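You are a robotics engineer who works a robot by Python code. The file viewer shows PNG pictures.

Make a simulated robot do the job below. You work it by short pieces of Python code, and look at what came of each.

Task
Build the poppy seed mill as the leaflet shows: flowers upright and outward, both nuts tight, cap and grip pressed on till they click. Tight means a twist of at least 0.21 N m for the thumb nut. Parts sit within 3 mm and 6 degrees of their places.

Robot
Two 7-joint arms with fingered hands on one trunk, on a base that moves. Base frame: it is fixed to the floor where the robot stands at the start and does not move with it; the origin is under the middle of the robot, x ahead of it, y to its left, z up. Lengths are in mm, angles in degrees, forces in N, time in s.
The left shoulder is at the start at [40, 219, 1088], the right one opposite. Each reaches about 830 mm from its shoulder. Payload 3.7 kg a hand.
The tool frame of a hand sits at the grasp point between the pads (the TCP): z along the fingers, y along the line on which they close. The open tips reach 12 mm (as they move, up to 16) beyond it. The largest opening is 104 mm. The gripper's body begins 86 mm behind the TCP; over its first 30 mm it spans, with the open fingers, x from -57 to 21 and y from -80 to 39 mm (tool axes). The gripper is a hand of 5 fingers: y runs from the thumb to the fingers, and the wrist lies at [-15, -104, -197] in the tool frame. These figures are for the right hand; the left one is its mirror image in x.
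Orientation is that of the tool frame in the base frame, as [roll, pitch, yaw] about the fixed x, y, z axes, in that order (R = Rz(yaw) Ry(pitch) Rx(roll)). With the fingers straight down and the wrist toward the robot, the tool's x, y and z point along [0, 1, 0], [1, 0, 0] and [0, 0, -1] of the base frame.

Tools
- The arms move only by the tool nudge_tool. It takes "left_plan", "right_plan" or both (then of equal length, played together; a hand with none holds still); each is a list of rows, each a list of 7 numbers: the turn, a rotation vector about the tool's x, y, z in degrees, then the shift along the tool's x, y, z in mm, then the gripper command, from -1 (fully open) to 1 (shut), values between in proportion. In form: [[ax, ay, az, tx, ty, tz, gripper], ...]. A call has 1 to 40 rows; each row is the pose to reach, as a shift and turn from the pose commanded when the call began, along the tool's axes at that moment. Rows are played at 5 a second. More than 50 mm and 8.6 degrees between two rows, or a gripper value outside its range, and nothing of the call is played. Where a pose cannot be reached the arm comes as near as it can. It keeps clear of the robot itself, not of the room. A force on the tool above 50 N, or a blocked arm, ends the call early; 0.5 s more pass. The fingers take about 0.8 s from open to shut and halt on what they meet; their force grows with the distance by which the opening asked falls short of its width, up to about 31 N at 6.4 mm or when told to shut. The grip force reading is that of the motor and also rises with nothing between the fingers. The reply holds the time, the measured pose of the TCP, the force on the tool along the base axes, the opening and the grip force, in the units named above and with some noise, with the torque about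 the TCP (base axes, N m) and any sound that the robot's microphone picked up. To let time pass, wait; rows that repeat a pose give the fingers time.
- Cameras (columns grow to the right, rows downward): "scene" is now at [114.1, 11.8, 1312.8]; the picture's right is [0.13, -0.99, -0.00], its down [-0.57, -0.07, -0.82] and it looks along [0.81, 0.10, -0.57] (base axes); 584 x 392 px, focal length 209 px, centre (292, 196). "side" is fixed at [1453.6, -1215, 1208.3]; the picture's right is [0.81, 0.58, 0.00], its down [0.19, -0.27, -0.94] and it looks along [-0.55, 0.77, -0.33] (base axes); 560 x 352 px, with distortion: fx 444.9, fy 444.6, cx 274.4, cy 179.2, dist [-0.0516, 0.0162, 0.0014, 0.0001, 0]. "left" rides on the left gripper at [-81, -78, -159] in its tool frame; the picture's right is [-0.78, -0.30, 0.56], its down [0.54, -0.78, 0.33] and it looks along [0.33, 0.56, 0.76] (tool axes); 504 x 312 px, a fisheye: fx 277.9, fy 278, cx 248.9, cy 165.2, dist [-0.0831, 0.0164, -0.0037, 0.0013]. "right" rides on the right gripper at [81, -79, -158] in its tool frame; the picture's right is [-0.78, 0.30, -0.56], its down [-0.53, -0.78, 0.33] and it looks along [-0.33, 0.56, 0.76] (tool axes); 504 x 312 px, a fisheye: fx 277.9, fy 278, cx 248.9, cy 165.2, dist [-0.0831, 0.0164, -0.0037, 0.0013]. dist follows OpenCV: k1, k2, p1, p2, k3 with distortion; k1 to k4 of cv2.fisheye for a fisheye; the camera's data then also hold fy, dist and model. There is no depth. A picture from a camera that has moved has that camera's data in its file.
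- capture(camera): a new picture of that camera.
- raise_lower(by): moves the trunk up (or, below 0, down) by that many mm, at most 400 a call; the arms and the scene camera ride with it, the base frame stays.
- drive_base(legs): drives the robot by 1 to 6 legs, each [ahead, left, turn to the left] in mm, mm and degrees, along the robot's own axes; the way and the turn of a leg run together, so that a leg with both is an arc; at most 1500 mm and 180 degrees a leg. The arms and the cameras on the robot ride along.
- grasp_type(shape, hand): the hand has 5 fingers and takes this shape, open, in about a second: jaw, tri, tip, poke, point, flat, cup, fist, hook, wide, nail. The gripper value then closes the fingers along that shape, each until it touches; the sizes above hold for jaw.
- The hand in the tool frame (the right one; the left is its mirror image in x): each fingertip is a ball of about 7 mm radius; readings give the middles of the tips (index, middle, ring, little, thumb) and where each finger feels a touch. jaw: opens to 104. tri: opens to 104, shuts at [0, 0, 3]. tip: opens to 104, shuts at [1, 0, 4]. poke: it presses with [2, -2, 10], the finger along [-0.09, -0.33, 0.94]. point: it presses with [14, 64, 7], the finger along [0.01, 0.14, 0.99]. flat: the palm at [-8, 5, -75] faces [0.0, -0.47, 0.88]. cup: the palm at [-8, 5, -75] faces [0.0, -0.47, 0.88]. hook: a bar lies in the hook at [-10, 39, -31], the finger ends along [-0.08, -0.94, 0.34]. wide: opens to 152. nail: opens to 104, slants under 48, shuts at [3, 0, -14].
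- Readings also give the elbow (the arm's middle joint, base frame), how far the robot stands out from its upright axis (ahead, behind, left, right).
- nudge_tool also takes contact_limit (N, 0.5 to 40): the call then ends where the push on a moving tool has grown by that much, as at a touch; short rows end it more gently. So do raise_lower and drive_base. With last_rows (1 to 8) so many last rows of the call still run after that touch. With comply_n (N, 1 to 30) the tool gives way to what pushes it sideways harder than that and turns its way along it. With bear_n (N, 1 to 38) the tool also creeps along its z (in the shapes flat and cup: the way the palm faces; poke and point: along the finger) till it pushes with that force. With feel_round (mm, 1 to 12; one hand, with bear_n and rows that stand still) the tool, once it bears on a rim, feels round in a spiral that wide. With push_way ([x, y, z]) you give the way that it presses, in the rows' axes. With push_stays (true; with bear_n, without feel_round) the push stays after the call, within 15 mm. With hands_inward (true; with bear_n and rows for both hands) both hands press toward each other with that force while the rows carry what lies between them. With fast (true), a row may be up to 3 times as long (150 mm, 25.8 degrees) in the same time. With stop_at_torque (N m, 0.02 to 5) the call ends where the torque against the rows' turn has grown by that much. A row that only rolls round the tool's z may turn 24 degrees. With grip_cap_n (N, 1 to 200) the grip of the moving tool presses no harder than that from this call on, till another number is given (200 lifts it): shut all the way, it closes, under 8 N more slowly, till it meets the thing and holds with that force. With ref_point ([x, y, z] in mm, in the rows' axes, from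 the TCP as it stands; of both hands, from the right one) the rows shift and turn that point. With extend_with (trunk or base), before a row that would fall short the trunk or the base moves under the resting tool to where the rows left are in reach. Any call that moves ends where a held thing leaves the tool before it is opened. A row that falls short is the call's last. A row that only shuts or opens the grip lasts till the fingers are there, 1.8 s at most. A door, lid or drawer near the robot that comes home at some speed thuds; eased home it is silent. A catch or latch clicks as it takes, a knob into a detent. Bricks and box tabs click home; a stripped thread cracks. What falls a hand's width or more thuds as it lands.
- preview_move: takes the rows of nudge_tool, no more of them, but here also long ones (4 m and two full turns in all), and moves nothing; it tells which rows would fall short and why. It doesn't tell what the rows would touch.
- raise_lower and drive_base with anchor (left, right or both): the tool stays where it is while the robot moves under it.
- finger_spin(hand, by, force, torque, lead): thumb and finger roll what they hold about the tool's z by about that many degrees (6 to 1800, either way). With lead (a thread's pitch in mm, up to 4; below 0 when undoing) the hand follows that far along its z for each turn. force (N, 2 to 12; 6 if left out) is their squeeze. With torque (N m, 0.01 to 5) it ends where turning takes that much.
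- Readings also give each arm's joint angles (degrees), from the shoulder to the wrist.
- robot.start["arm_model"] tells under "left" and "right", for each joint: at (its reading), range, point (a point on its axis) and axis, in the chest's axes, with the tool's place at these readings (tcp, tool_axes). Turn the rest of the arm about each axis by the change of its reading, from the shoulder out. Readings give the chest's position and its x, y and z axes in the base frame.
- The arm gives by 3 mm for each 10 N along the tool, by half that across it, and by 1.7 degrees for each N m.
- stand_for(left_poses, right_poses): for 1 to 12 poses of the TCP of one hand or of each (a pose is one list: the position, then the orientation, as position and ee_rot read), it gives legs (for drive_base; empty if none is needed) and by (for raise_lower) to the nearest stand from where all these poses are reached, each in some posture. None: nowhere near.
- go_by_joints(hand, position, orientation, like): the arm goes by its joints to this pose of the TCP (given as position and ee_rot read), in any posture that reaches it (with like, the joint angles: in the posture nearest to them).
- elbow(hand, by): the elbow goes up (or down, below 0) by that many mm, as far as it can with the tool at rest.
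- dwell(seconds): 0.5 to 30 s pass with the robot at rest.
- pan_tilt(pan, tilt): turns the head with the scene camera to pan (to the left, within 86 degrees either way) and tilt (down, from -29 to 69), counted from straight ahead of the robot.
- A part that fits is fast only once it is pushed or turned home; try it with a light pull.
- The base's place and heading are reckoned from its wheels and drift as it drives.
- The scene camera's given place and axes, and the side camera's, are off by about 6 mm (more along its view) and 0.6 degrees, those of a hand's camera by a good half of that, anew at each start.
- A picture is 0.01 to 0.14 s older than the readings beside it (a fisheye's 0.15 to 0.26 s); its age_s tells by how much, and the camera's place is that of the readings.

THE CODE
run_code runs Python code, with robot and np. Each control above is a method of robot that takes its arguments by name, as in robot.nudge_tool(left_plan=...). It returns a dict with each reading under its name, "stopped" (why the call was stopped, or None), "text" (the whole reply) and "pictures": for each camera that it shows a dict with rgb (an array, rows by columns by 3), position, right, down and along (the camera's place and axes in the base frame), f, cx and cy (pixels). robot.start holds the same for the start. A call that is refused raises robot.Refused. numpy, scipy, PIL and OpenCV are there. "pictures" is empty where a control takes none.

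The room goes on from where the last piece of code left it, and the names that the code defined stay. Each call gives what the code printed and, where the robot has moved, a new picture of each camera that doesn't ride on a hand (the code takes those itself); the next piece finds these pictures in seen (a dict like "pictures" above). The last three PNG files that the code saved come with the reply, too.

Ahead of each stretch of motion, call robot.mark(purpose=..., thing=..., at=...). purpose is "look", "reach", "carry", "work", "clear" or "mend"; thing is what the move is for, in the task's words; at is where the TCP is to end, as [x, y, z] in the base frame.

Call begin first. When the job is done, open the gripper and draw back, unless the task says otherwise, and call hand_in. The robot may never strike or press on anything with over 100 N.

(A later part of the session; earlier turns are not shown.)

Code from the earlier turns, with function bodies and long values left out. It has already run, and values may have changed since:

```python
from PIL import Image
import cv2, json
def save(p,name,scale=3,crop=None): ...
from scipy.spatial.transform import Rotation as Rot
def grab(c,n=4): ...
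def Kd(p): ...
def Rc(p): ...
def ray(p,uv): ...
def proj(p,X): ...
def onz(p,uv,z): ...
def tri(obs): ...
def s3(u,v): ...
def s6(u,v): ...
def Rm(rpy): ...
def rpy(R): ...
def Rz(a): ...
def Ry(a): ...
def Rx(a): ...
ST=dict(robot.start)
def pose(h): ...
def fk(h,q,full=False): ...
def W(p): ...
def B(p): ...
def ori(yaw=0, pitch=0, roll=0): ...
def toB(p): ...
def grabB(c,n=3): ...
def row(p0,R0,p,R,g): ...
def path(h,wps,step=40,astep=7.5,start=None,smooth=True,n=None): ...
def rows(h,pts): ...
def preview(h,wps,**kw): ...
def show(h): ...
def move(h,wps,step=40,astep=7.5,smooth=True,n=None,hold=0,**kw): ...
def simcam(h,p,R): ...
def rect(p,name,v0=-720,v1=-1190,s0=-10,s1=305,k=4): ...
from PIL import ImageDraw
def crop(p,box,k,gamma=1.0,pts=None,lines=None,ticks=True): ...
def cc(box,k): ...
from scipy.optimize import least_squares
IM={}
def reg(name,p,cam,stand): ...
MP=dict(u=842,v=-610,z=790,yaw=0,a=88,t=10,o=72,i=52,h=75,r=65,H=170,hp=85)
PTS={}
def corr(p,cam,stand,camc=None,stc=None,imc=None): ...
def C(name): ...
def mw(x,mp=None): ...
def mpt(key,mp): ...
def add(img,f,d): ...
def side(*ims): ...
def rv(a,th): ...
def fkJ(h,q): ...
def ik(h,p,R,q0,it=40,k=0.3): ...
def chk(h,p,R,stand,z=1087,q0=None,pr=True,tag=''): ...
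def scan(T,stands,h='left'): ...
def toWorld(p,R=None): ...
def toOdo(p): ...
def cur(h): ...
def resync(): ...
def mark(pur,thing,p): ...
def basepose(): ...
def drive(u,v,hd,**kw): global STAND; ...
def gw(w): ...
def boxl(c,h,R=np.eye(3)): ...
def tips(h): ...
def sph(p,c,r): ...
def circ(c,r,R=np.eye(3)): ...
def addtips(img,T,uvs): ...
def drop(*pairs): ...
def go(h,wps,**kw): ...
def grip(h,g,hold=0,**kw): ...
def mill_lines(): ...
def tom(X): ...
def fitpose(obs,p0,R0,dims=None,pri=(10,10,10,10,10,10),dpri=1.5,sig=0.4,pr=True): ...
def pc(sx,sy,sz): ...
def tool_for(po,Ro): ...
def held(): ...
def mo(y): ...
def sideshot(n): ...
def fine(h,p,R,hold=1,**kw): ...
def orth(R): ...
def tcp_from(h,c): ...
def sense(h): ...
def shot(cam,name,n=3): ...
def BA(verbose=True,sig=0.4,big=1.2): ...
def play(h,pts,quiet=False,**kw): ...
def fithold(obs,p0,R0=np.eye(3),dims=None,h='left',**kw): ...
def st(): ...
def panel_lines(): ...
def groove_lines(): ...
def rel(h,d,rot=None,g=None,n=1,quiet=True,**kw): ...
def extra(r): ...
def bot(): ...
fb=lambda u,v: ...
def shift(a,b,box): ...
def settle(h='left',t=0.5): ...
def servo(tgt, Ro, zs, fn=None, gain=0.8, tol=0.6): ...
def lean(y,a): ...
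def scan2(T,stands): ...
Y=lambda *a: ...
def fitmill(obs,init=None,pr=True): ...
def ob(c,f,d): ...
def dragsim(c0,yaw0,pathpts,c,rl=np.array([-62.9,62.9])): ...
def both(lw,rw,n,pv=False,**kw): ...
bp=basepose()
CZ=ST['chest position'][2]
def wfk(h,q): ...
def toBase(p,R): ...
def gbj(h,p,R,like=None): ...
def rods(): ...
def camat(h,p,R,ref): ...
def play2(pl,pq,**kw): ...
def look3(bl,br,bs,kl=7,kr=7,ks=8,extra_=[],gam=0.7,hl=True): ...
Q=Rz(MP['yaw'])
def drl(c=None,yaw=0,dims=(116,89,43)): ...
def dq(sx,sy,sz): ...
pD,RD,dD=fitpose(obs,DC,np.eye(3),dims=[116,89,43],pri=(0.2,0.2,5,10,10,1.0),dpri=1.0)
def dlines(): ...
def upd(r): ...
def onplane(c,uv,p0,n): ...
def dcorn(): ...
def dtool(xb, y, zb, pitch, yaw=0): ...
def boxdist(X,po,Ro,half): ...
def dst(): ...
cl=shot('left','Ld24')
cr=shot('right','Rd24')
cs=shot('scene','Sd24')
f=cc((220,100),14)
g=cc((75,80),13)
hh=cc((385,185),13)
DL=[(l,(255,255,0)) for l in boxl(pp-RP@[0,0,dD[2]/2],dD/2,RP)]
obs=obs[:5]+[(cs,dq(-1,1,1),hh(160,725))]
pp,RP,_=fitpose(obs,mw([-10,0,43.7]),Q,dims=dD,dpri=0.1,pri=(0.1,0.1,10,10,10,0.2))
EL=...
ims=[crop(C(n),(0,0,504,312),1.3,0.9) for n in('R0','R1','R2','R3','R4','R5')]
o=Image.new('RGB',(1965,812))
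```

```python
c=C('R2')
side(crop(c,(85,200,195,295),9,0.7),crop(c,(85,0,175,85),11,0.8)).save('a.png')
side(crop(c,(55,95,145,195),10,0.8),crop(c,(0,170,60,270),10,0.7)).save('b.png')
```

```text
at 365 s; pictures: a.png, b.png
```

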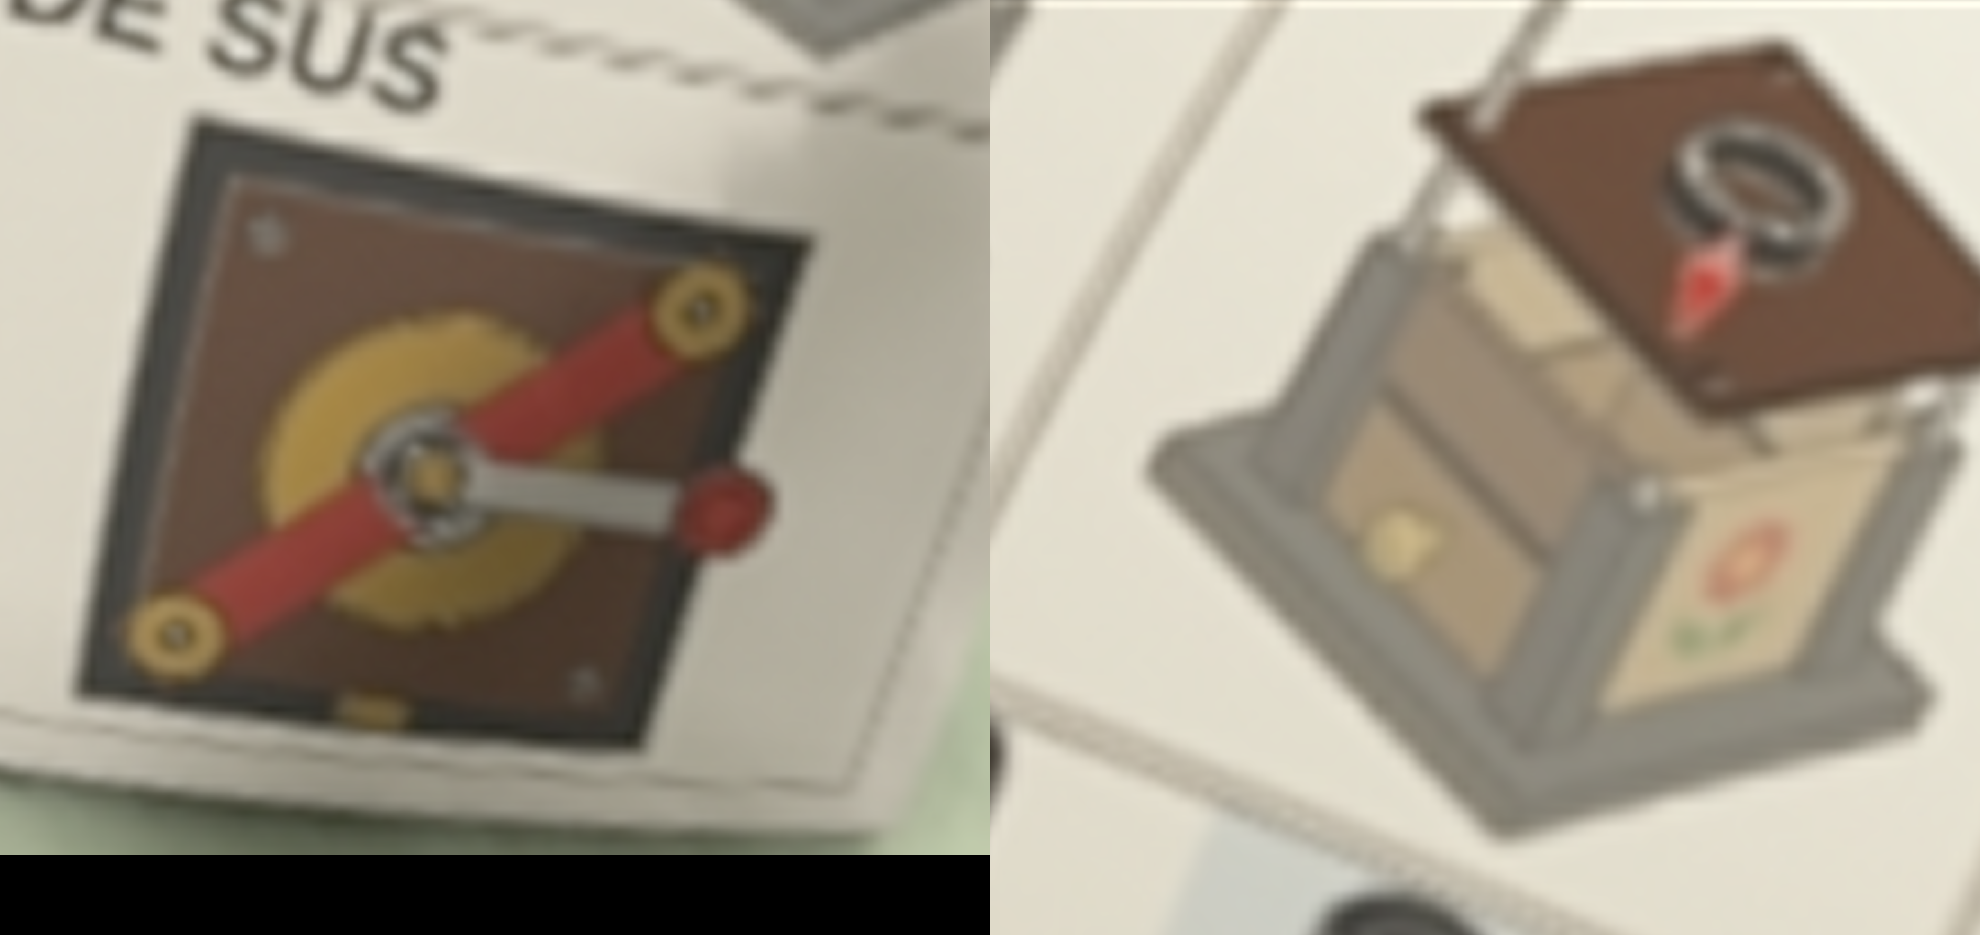

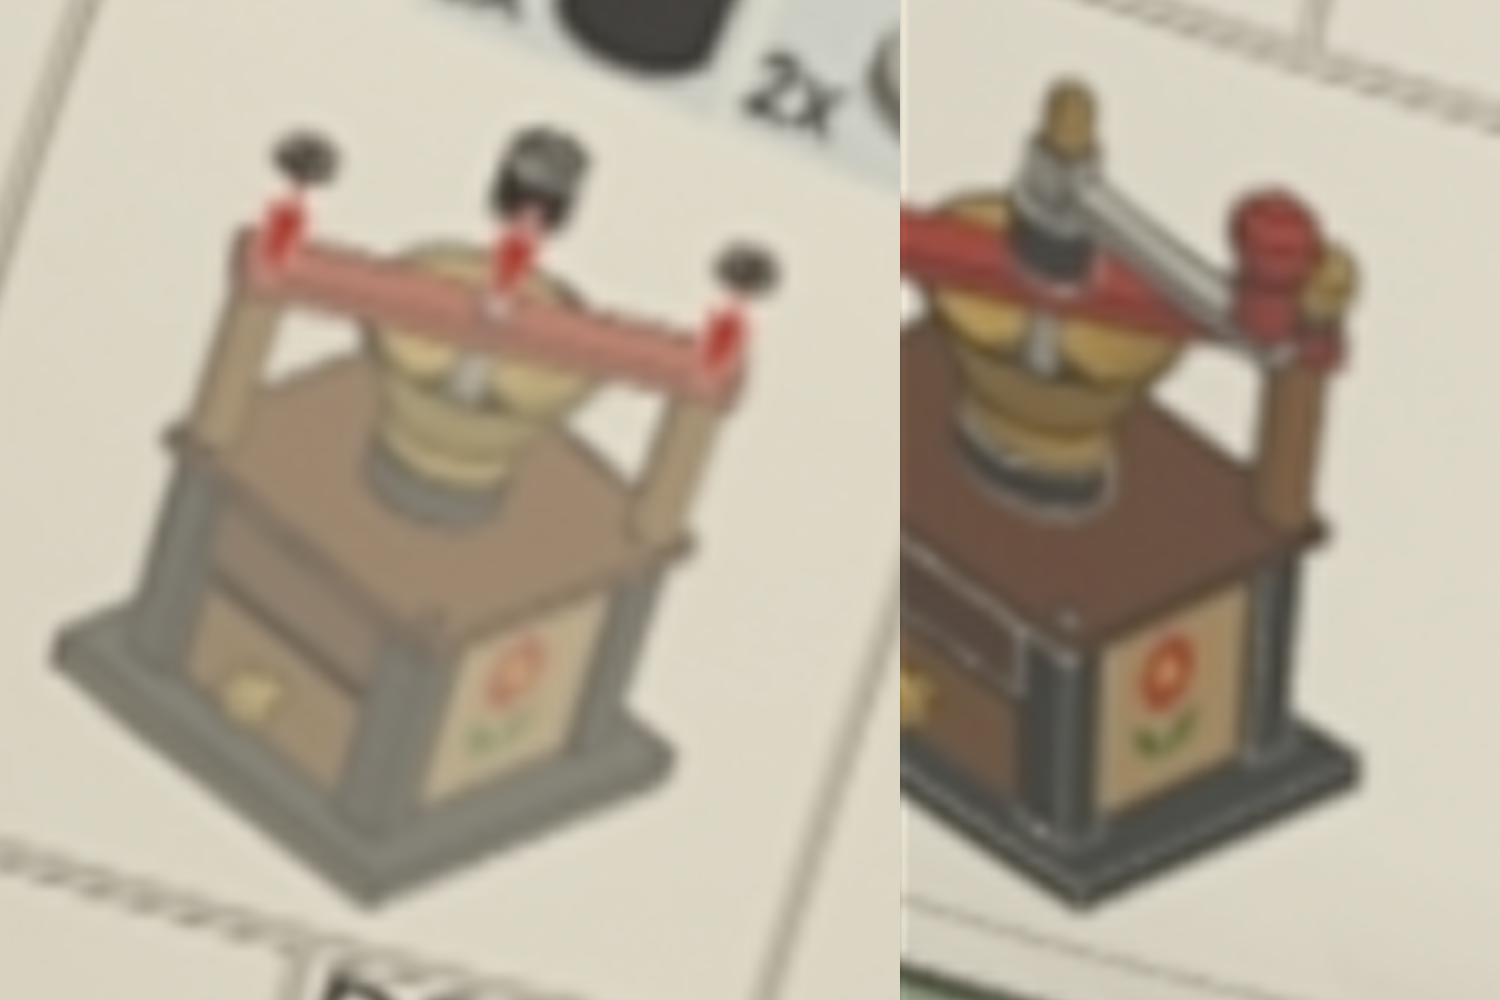

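```python
f=cc((85,200),9)
cs_=np.array([f(193,113),f(819,236),f(645,752),f(74,695)])
def nrm(c,uv):
    v=np.array([ray(c,u) for u in uv]);B_=np.array([c['right'],c['down'],c['along']]);w=v@B_.T;return w[:,:2]/w[:,2:]
H_=cv2.getPerspectiveTransform(np.float32([[-88.8,88.8],[88.8,88.8],[88.8,-88.8],[-88.8,-88.8]]),np.float32(nrm(c,cs_)))
k=6;xs=np.arange(-110,120,1/k);ys=np.arange(105,-105,-1/k);X,Y=np.meshgrid(xs,ys)
w=np.stack([X,Y,np.ones_like(X)],-1)@H_.T;w=w/w[...,2:]
B_=np.array([c['right'],c['down'],c['along']]);uvm=proj(c,np.array(c['position'])+(w.reshape(-1,3)@B_)*300).reshape(*X.shape,2).astype(np.float32)
im=cv2.remap(np.asarray(c['rgb']).astype(np.float32),uvm[...,0],uvm[...,1],cv2.INTER_CUBIC)
im=Image.fromarray((np.clip(im/255,0,1)**0.65*255).astype(np.uint8));d=ImageDraw.Draw(im)
for t in range(-100,101,10):
    d.line([(0,(105-t)*k),(20,(105-t)*k)],fill='red');d.text((22,(105-t)*k-5),str(t),fill='red')
    d.line([((t+110)*k,0),((t+110)*k,20)],fill='red');d.text(((t+110)*k-8,22),str(t),fill='red')
for t in(-84.4,-87.6): d.line([(85*k,(105-t)*k),(95*k,(105-t)*k)],fill='cyan')
im.save('a.png')
```

```text
at 365 s; pictures: a.png
```

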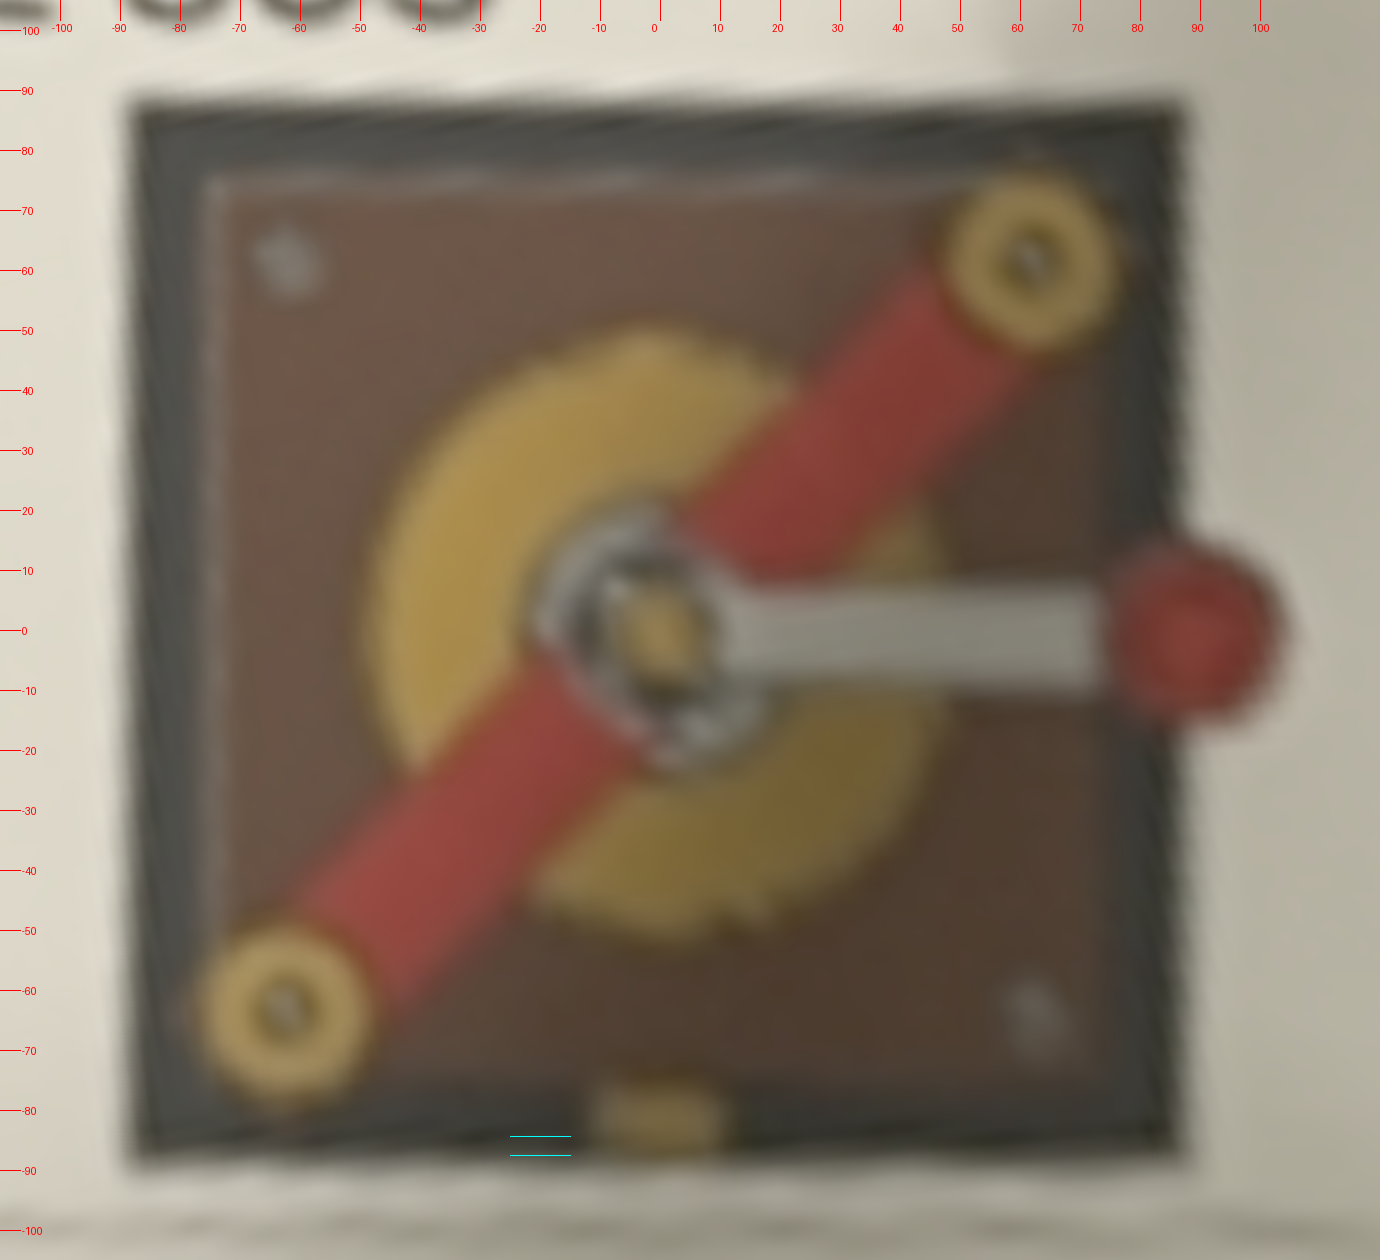

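```python
V=[(C('Ld0'),cc((255,110),9)(1127,447),[701.26,46.8,831.9],-0.2),(C('Ld3'),cc((220,80),7)(1040,705),[700.7,59.56,831.29],-2.64),(C('Ld4'),cc((170,90),7)(826,1132),[702.14,56.61,831.52],-3.04)]
s=least_squares(lambda x:np.concatenate([proj(c,np.array(p)+Rz(y)@x)-np.array(u) for c,u,p,y in V]),[-76,0,-20]);print(s.x.round(1),s.fun.round(1),'knob ahead of face',-s.x[0]-dD[0]/2)
KN=s.x
```

```text
[-76.8  -0.  -18.6] [-0.1  0.8 -0.2 -0.4  0.3  0.4] knob ahead of face 18.398802466594972
at 365 s; pictures: none, as the robot has not moved
```

```python
resync();p0,R0=cur('left');m0=tom(p0)
r=move('left',[(mw([m0[0]+9.3,-1,26]),R0)],n=6,hold=1,contact_limit=5)
print(tom(cur('left')[0]).round(1),ST.get('left_touch'))
settle();cl=shot('left','Ld25');cr=shot('right','Rd25');cs=shot('scene','Sd25')
DL=[(l,(255,255,0)) for l in boxl(mw([-3.5,0,21.9]),dD/2,Q)]
crop(cs,(385,185,475,265),13,0.6,lines=mill_lines()+DL).save('c.png')
side(crop(cr,(75,80,150,180),11,0.6,lines=mill_lines()+DL),crop(cl,(220,100,340,210),9,0.6,lines=mill_lines()+DL)).save('b.png')
```

```text
left t 368.2 pos [ 732.  -575.7  820.5] err [ 0.3  1.1 -1.2] rot err [ 0.1 -0.   0.1] F [0.6 1.9 0.2] T [ 0.03 -0.02 -0.01] w 0.2 gf 7.8 q [67.7, 17.4, -108.9, 97.5, 8.5, -89.9, 112.5]
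[-1.046e+02  1.000e-01  2.480e+01] None
at 370 s; pictures: scene, side, c.png, b.png
```

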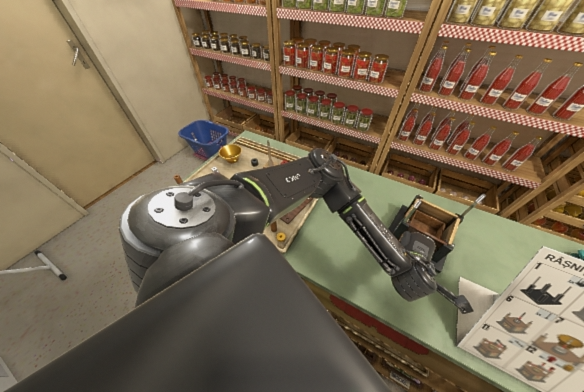

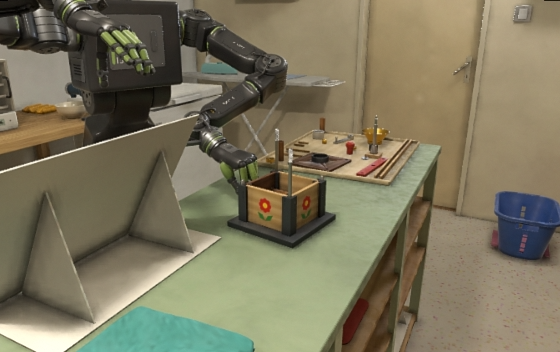

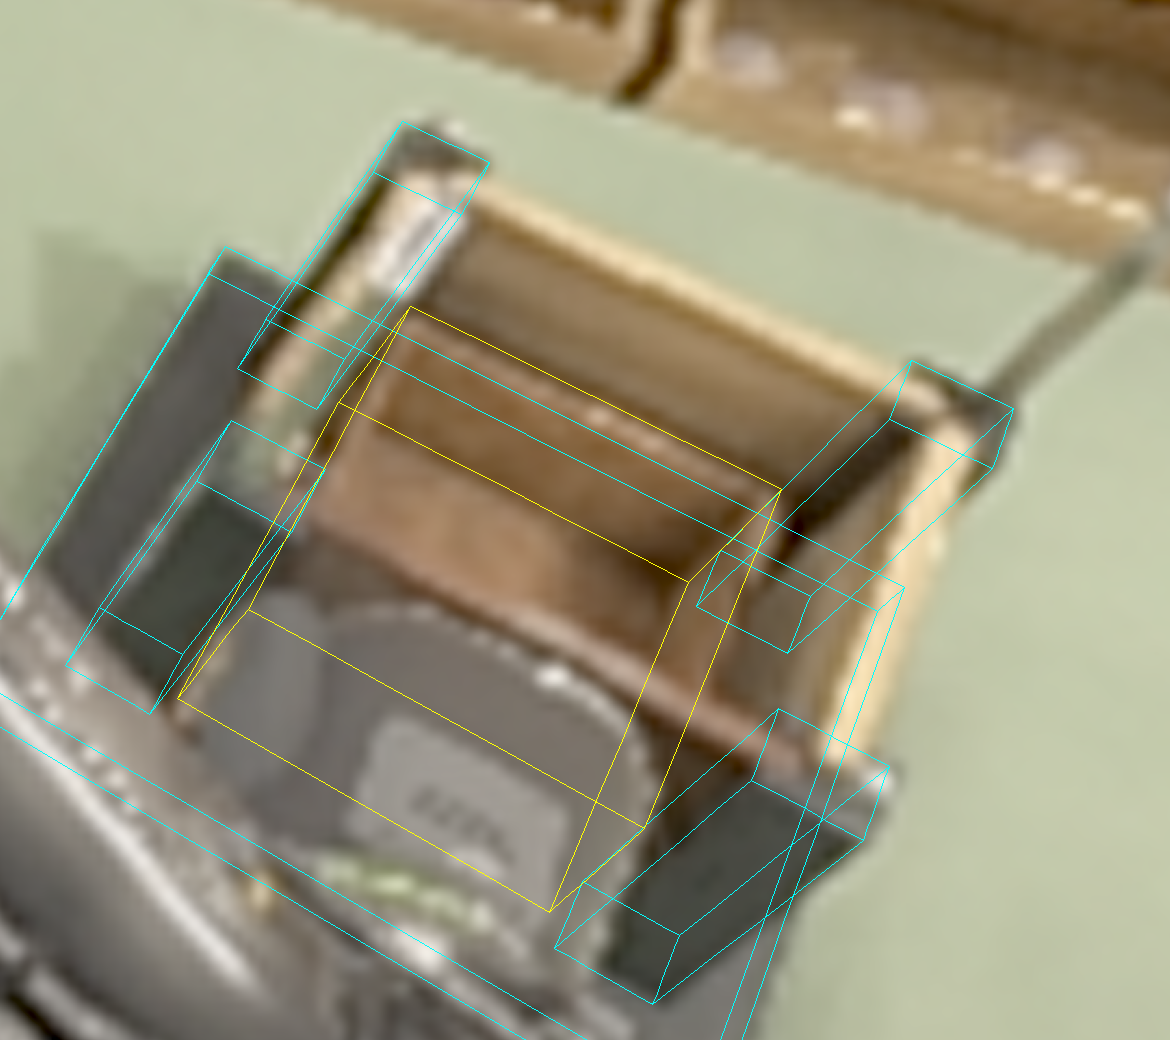

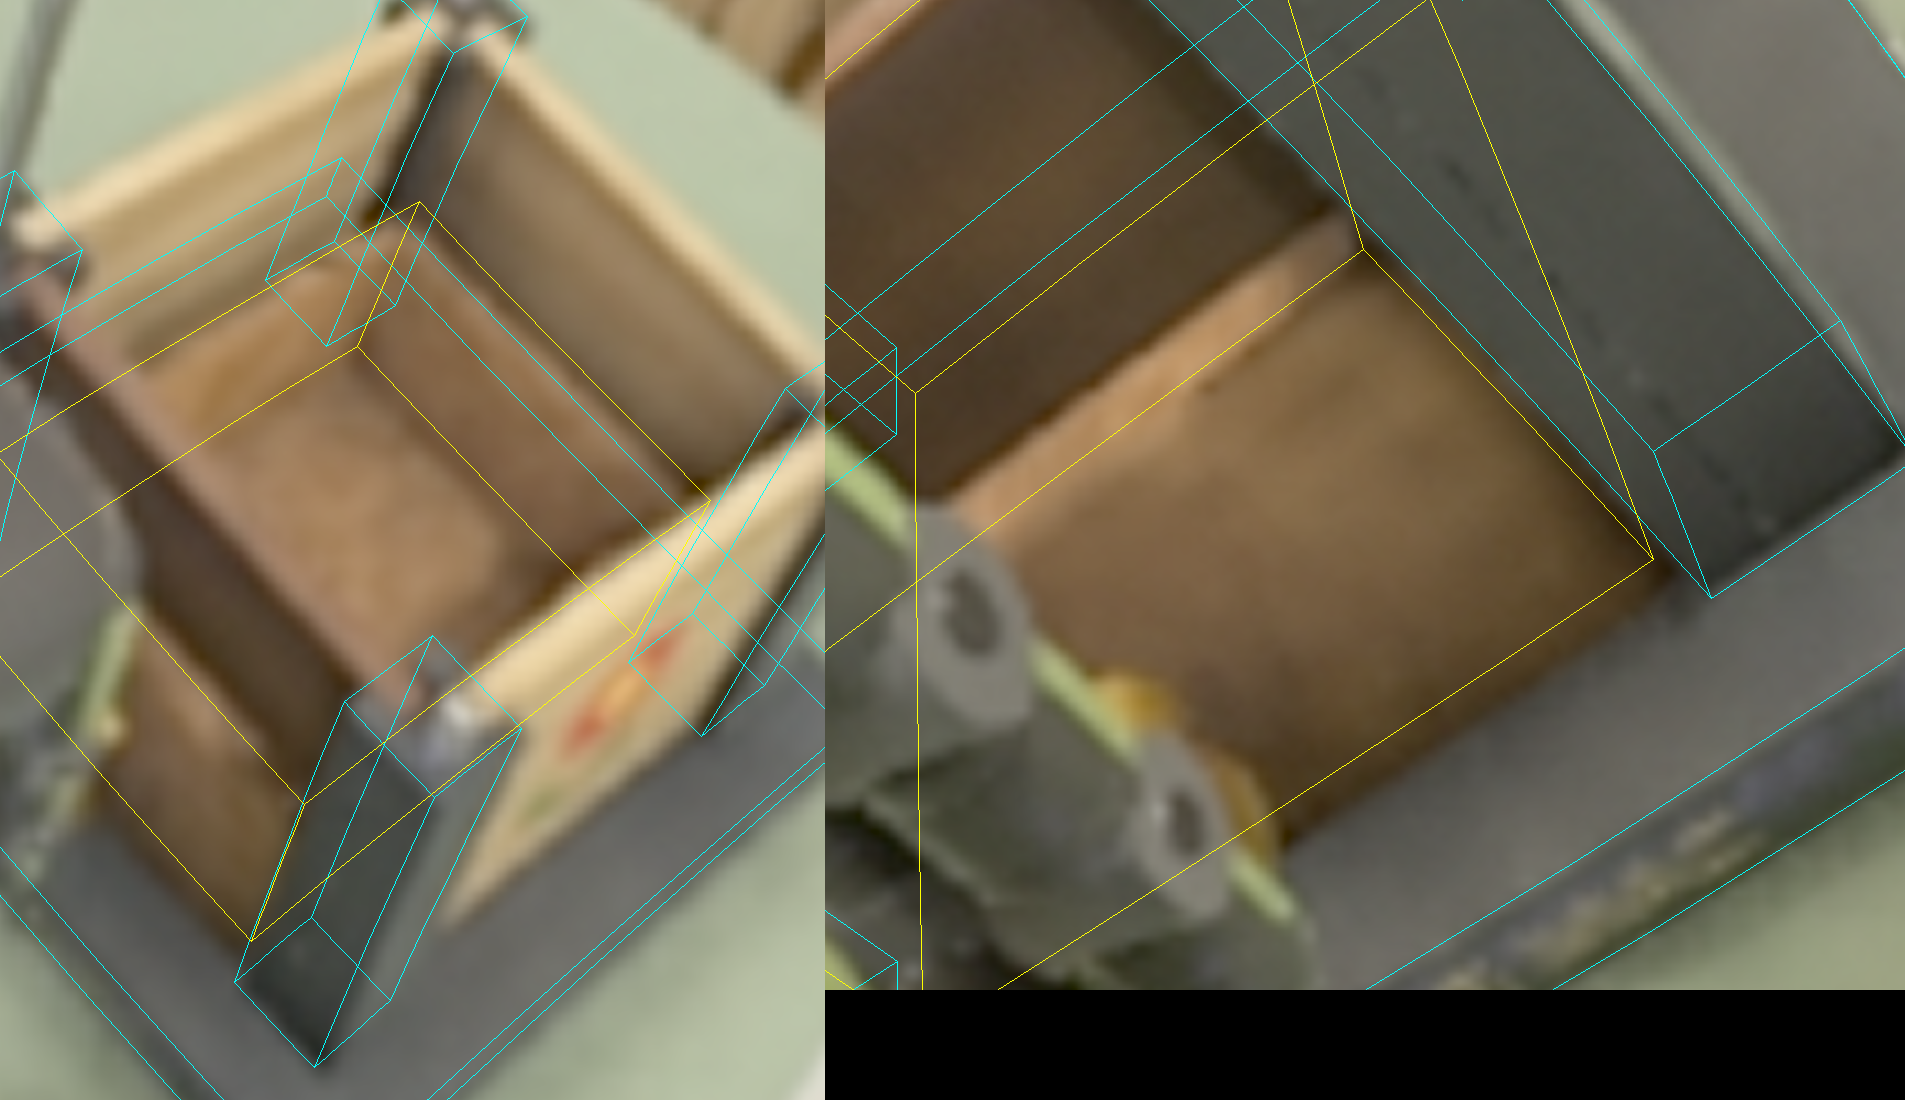

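```python
print(Q.T@B(ST['left_mean force']))
f=cc((220,100),9);g=cc((75,80),11);hh=cc((385,185),13)
obs=[(cl,dq(-1,-1,1),f(1683-825,577)),(cl,dq(-1,-1,0),f(1378-825,285)),(cr,dq(1,1,0),g(400,218)),(cs,dq(1,1,0),hh(405,312)),(cs,dq(1,-1,0),hh(787,497))]
pp,RP,_=fitpose(obs,mw([-8,0,43.7]),Q,dims=dD,dpri=0.1,pri=(0.1,0.1,10,10,10,0.2))
print(tom(pp).round(1),Rot.from_matrix(Q.T@RP).as_euler('xyz',degrees=True).round(1))
resync();p0,R0=cur('left');m0=tom(p0)
r=move('left',[(mw([m0[0]+6,0.8,25.5]),R0)],n=5,hold=1,contact_limit=5)
print(tom(cur('left')[0]).round(1),ST.get('left_touch'))
settle();print(Q.T@B(ST['left_mean force']));cl=shot('left','Ld26');cr=shot('right','Rd26');cs=shot('scene','Sd26')
crop(cs,(385,185,475,265),13,0.6,lines=mill_lines()+DL).save('c.png')
side(crop(cr,(75,80,150,180),11,0.6,lines=mill_lines()+DL),crop(cl,(220,100,340,210),9,0.6,lines=mill_lines()+DL)).save('b.png')
```

```text
[-0.6609664   1.08753088 -0.01      ]
fit [-0.1 -0.1  0.2 -0.6 -0.7 -0. ] dims [116.8  89.9  43.5] sd [0.1 0.1 0.3 0.5 0.3 0.2 0.1 0.1 0.1] res [-0.8  1.1  0.6 -1.2  0.3 -0.4  0.1  0.6 -0.6  0.5]
[-8.6 -0.7 43.7] [-0.1 -0.1  0.2]
left t 373.1 pos [ 738.9 -576.9  822. ] err [ 0.9 -0.8  0.7] rot err [-0.1 -0.  -0. ] F [-0.   0.3  0.5] T [-0.04 -0.03 -0.01] w 0.2 gf 7.9 q [68.0, 17.6, -108.5, 96.7, 8.7, -88.9, 111.9]
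[-97.6   0.2  26.2] None
[-0.45007781  0.52146905  0.61      ]
at 375 s; pictures: scene, side, c.png, b.png
```

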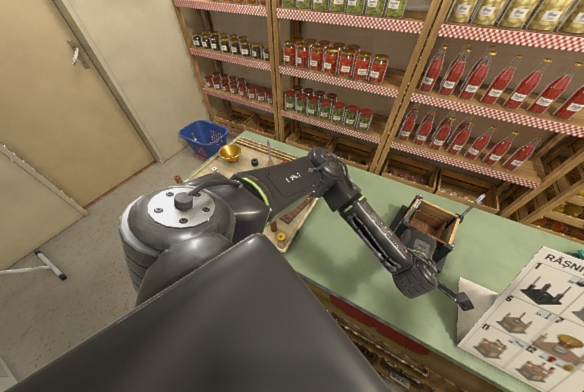

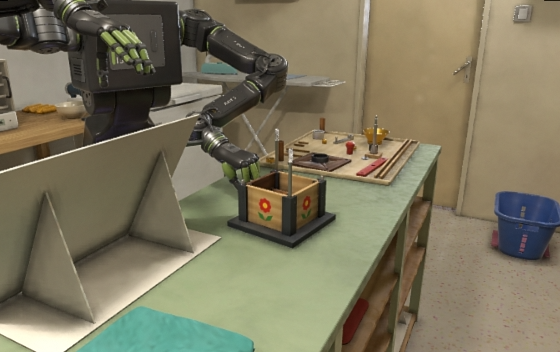

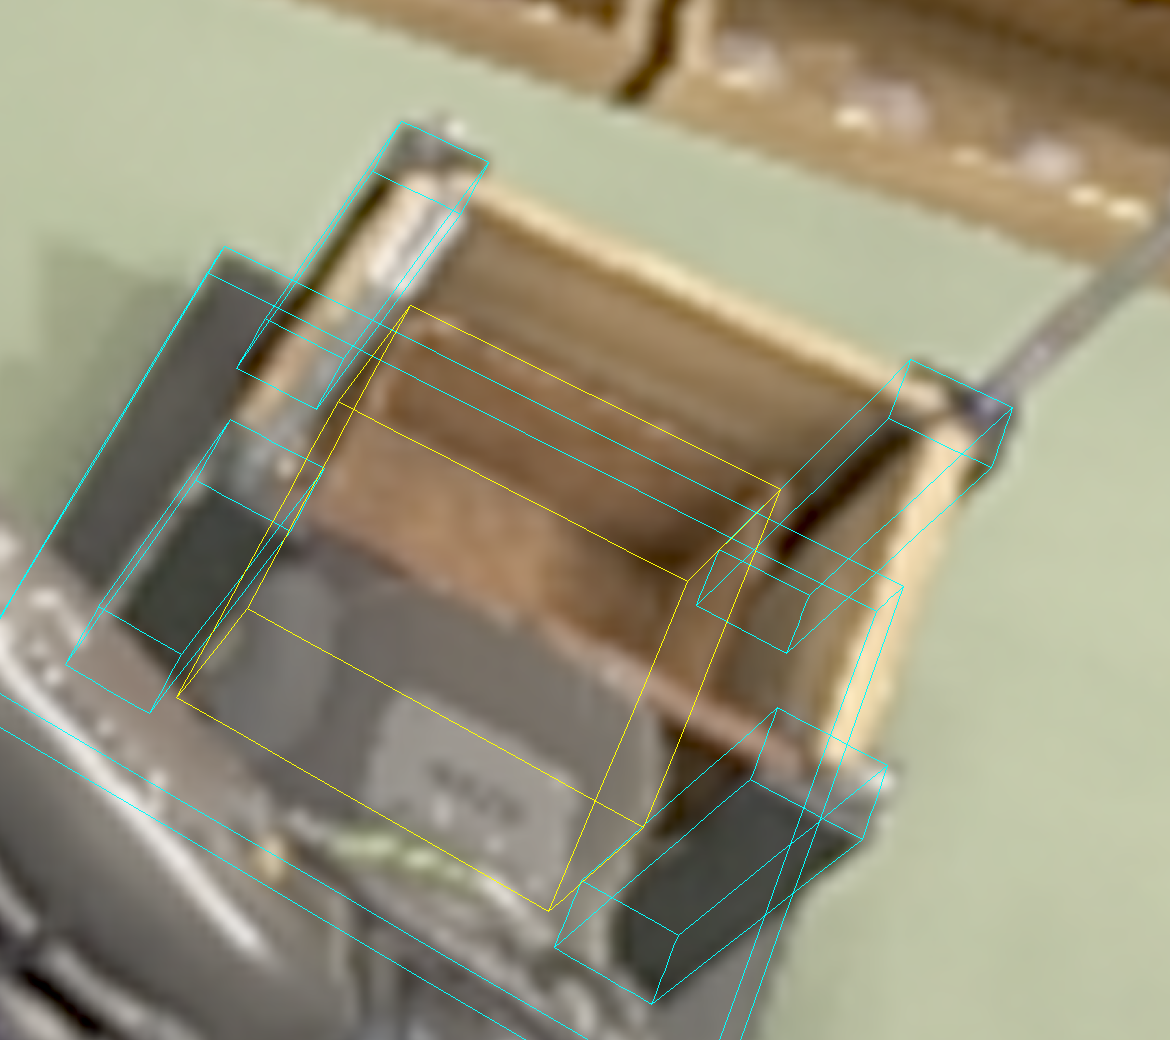

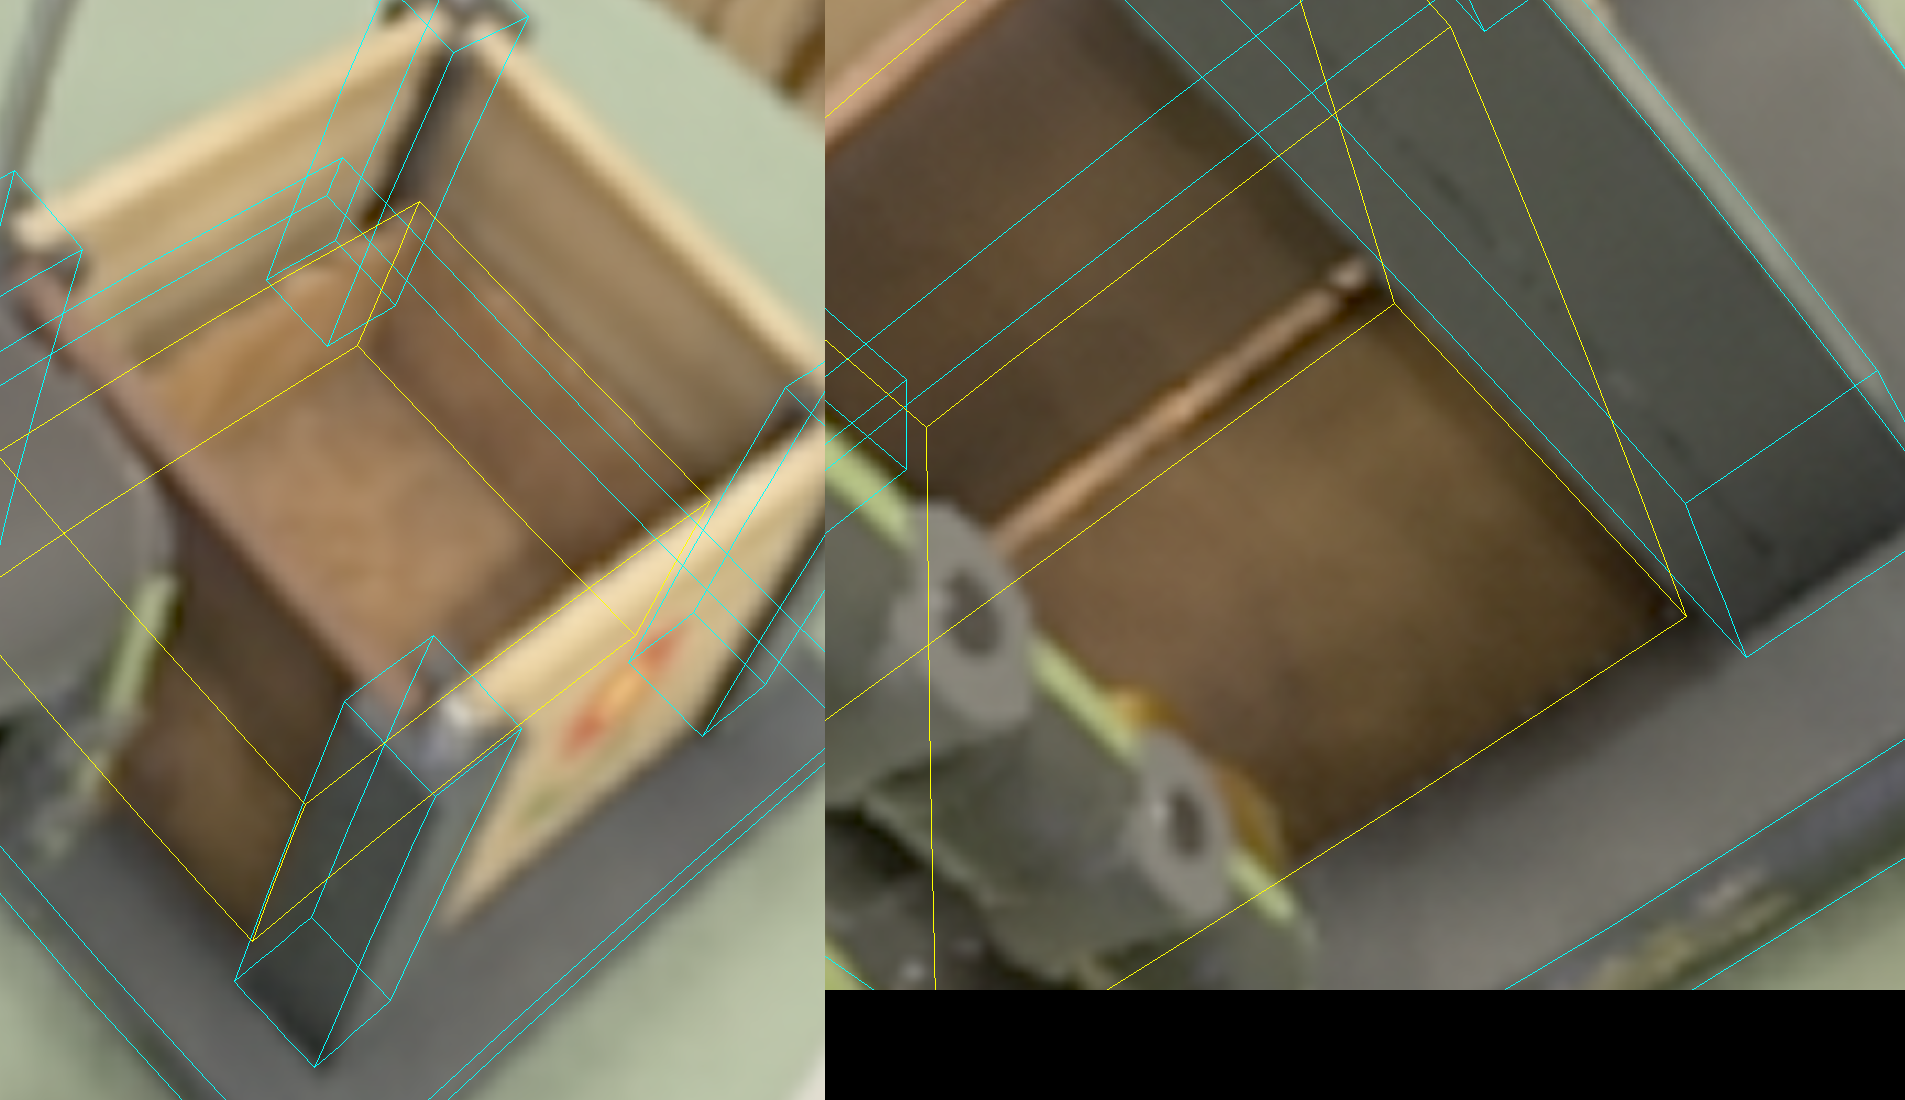

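```python
DK=(PTS['dkBL']+PTS['dkBR']+PTS['dkFL']+PTS['dkFR'])/4+[2,1,0];print(DK)
Rg=ori(20)
for tag,p in[('deck',DK+[0,0,10]),('deck up',DK+[0,0,90]),('over',mw([0,0,215])),('down',mw([0,0,102]))]: chk('left',p,Rg,bp,z=CZ,tag=tag)
resync();p0,R0=cur('left');m0=tom(p0)
wps=[(mw(m0+[-22,0,3]),R0),([712,-450,850],Rz(-3)@lean(0,15),gw(20)),([742,-280,880],Rz(10)@lean(0,6),gw(55)),(DK+[0,0,70],Rg,gw(72))]
r=preview('left',wps+[(DK+[0,0,10],Rg),(DK+[0,0,120],Rg),([815,-370,1010],Rg),(mw([0,0,215]),Rg),(mw([0,0,102]),Rg)])
assert 'every row' in r['text']
mark('reach','deck',DK+[0,0,10])
r=move('left',wps)
settle();cl=shot('left','Le0');cr=shot('right','Re0');cs=shot('scene','Se0')
crop(cl,(130,10,504,312),5,0.7,pts=[PTS[k]+[2,1,0] for k in('dkBL','dkBR','dkFL','dkFR')]).save('a.png')
side(crop(cr,(40,70,160,210),7,0.6,lines=DL),crop(cs,(385,185,475,275),11,0.6,lines=DL)).save('b.png')
```

```text
[ 752.77720731 -129.00488698  794.18742163]
deck       left err 0 margin 29 [ 25  87 -65 115  23 -56 103] elbow [ 505.   40. 1172.]
deck up    left err 0 margin 21 [ 36  95 -65 123  35 -60  96] elbow [ 485.   51. 1216.]
over       left err 0 margin 27 [ 100    9 -107   68   69  -88  103] elbow [ 659. -336. 1253.]
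down       left err 0 margin 30 [  83    8 -100   64   52  -85  105] elbow [ 659. -340. 1160.]
36 rows: every row is in reach
left fingertips at the last pose, as now bent (base frame): [[931.0, -452.0, 894.0], [921.0, -437.0, 895.0], [908.0, -426.0, 964.0], [902.0, -417.0, 969.0], [920.0, -449.0, 896.0]]
left t 379.4 pos [ 753.3 -128.   862.8] err [ 0.5  1.  -1.4] rot err [-0.3  0.1 -0.2] F [-0.7  0.8  0.1] T [ 0.03 -0.02  0.03] w 69.7 gf 0.1 q [70.8, 93.0, -102.6, 120.9, 30.8, -59.4, 96.1]
at 381 s; pictures: scene, side, a.png, b.png
```

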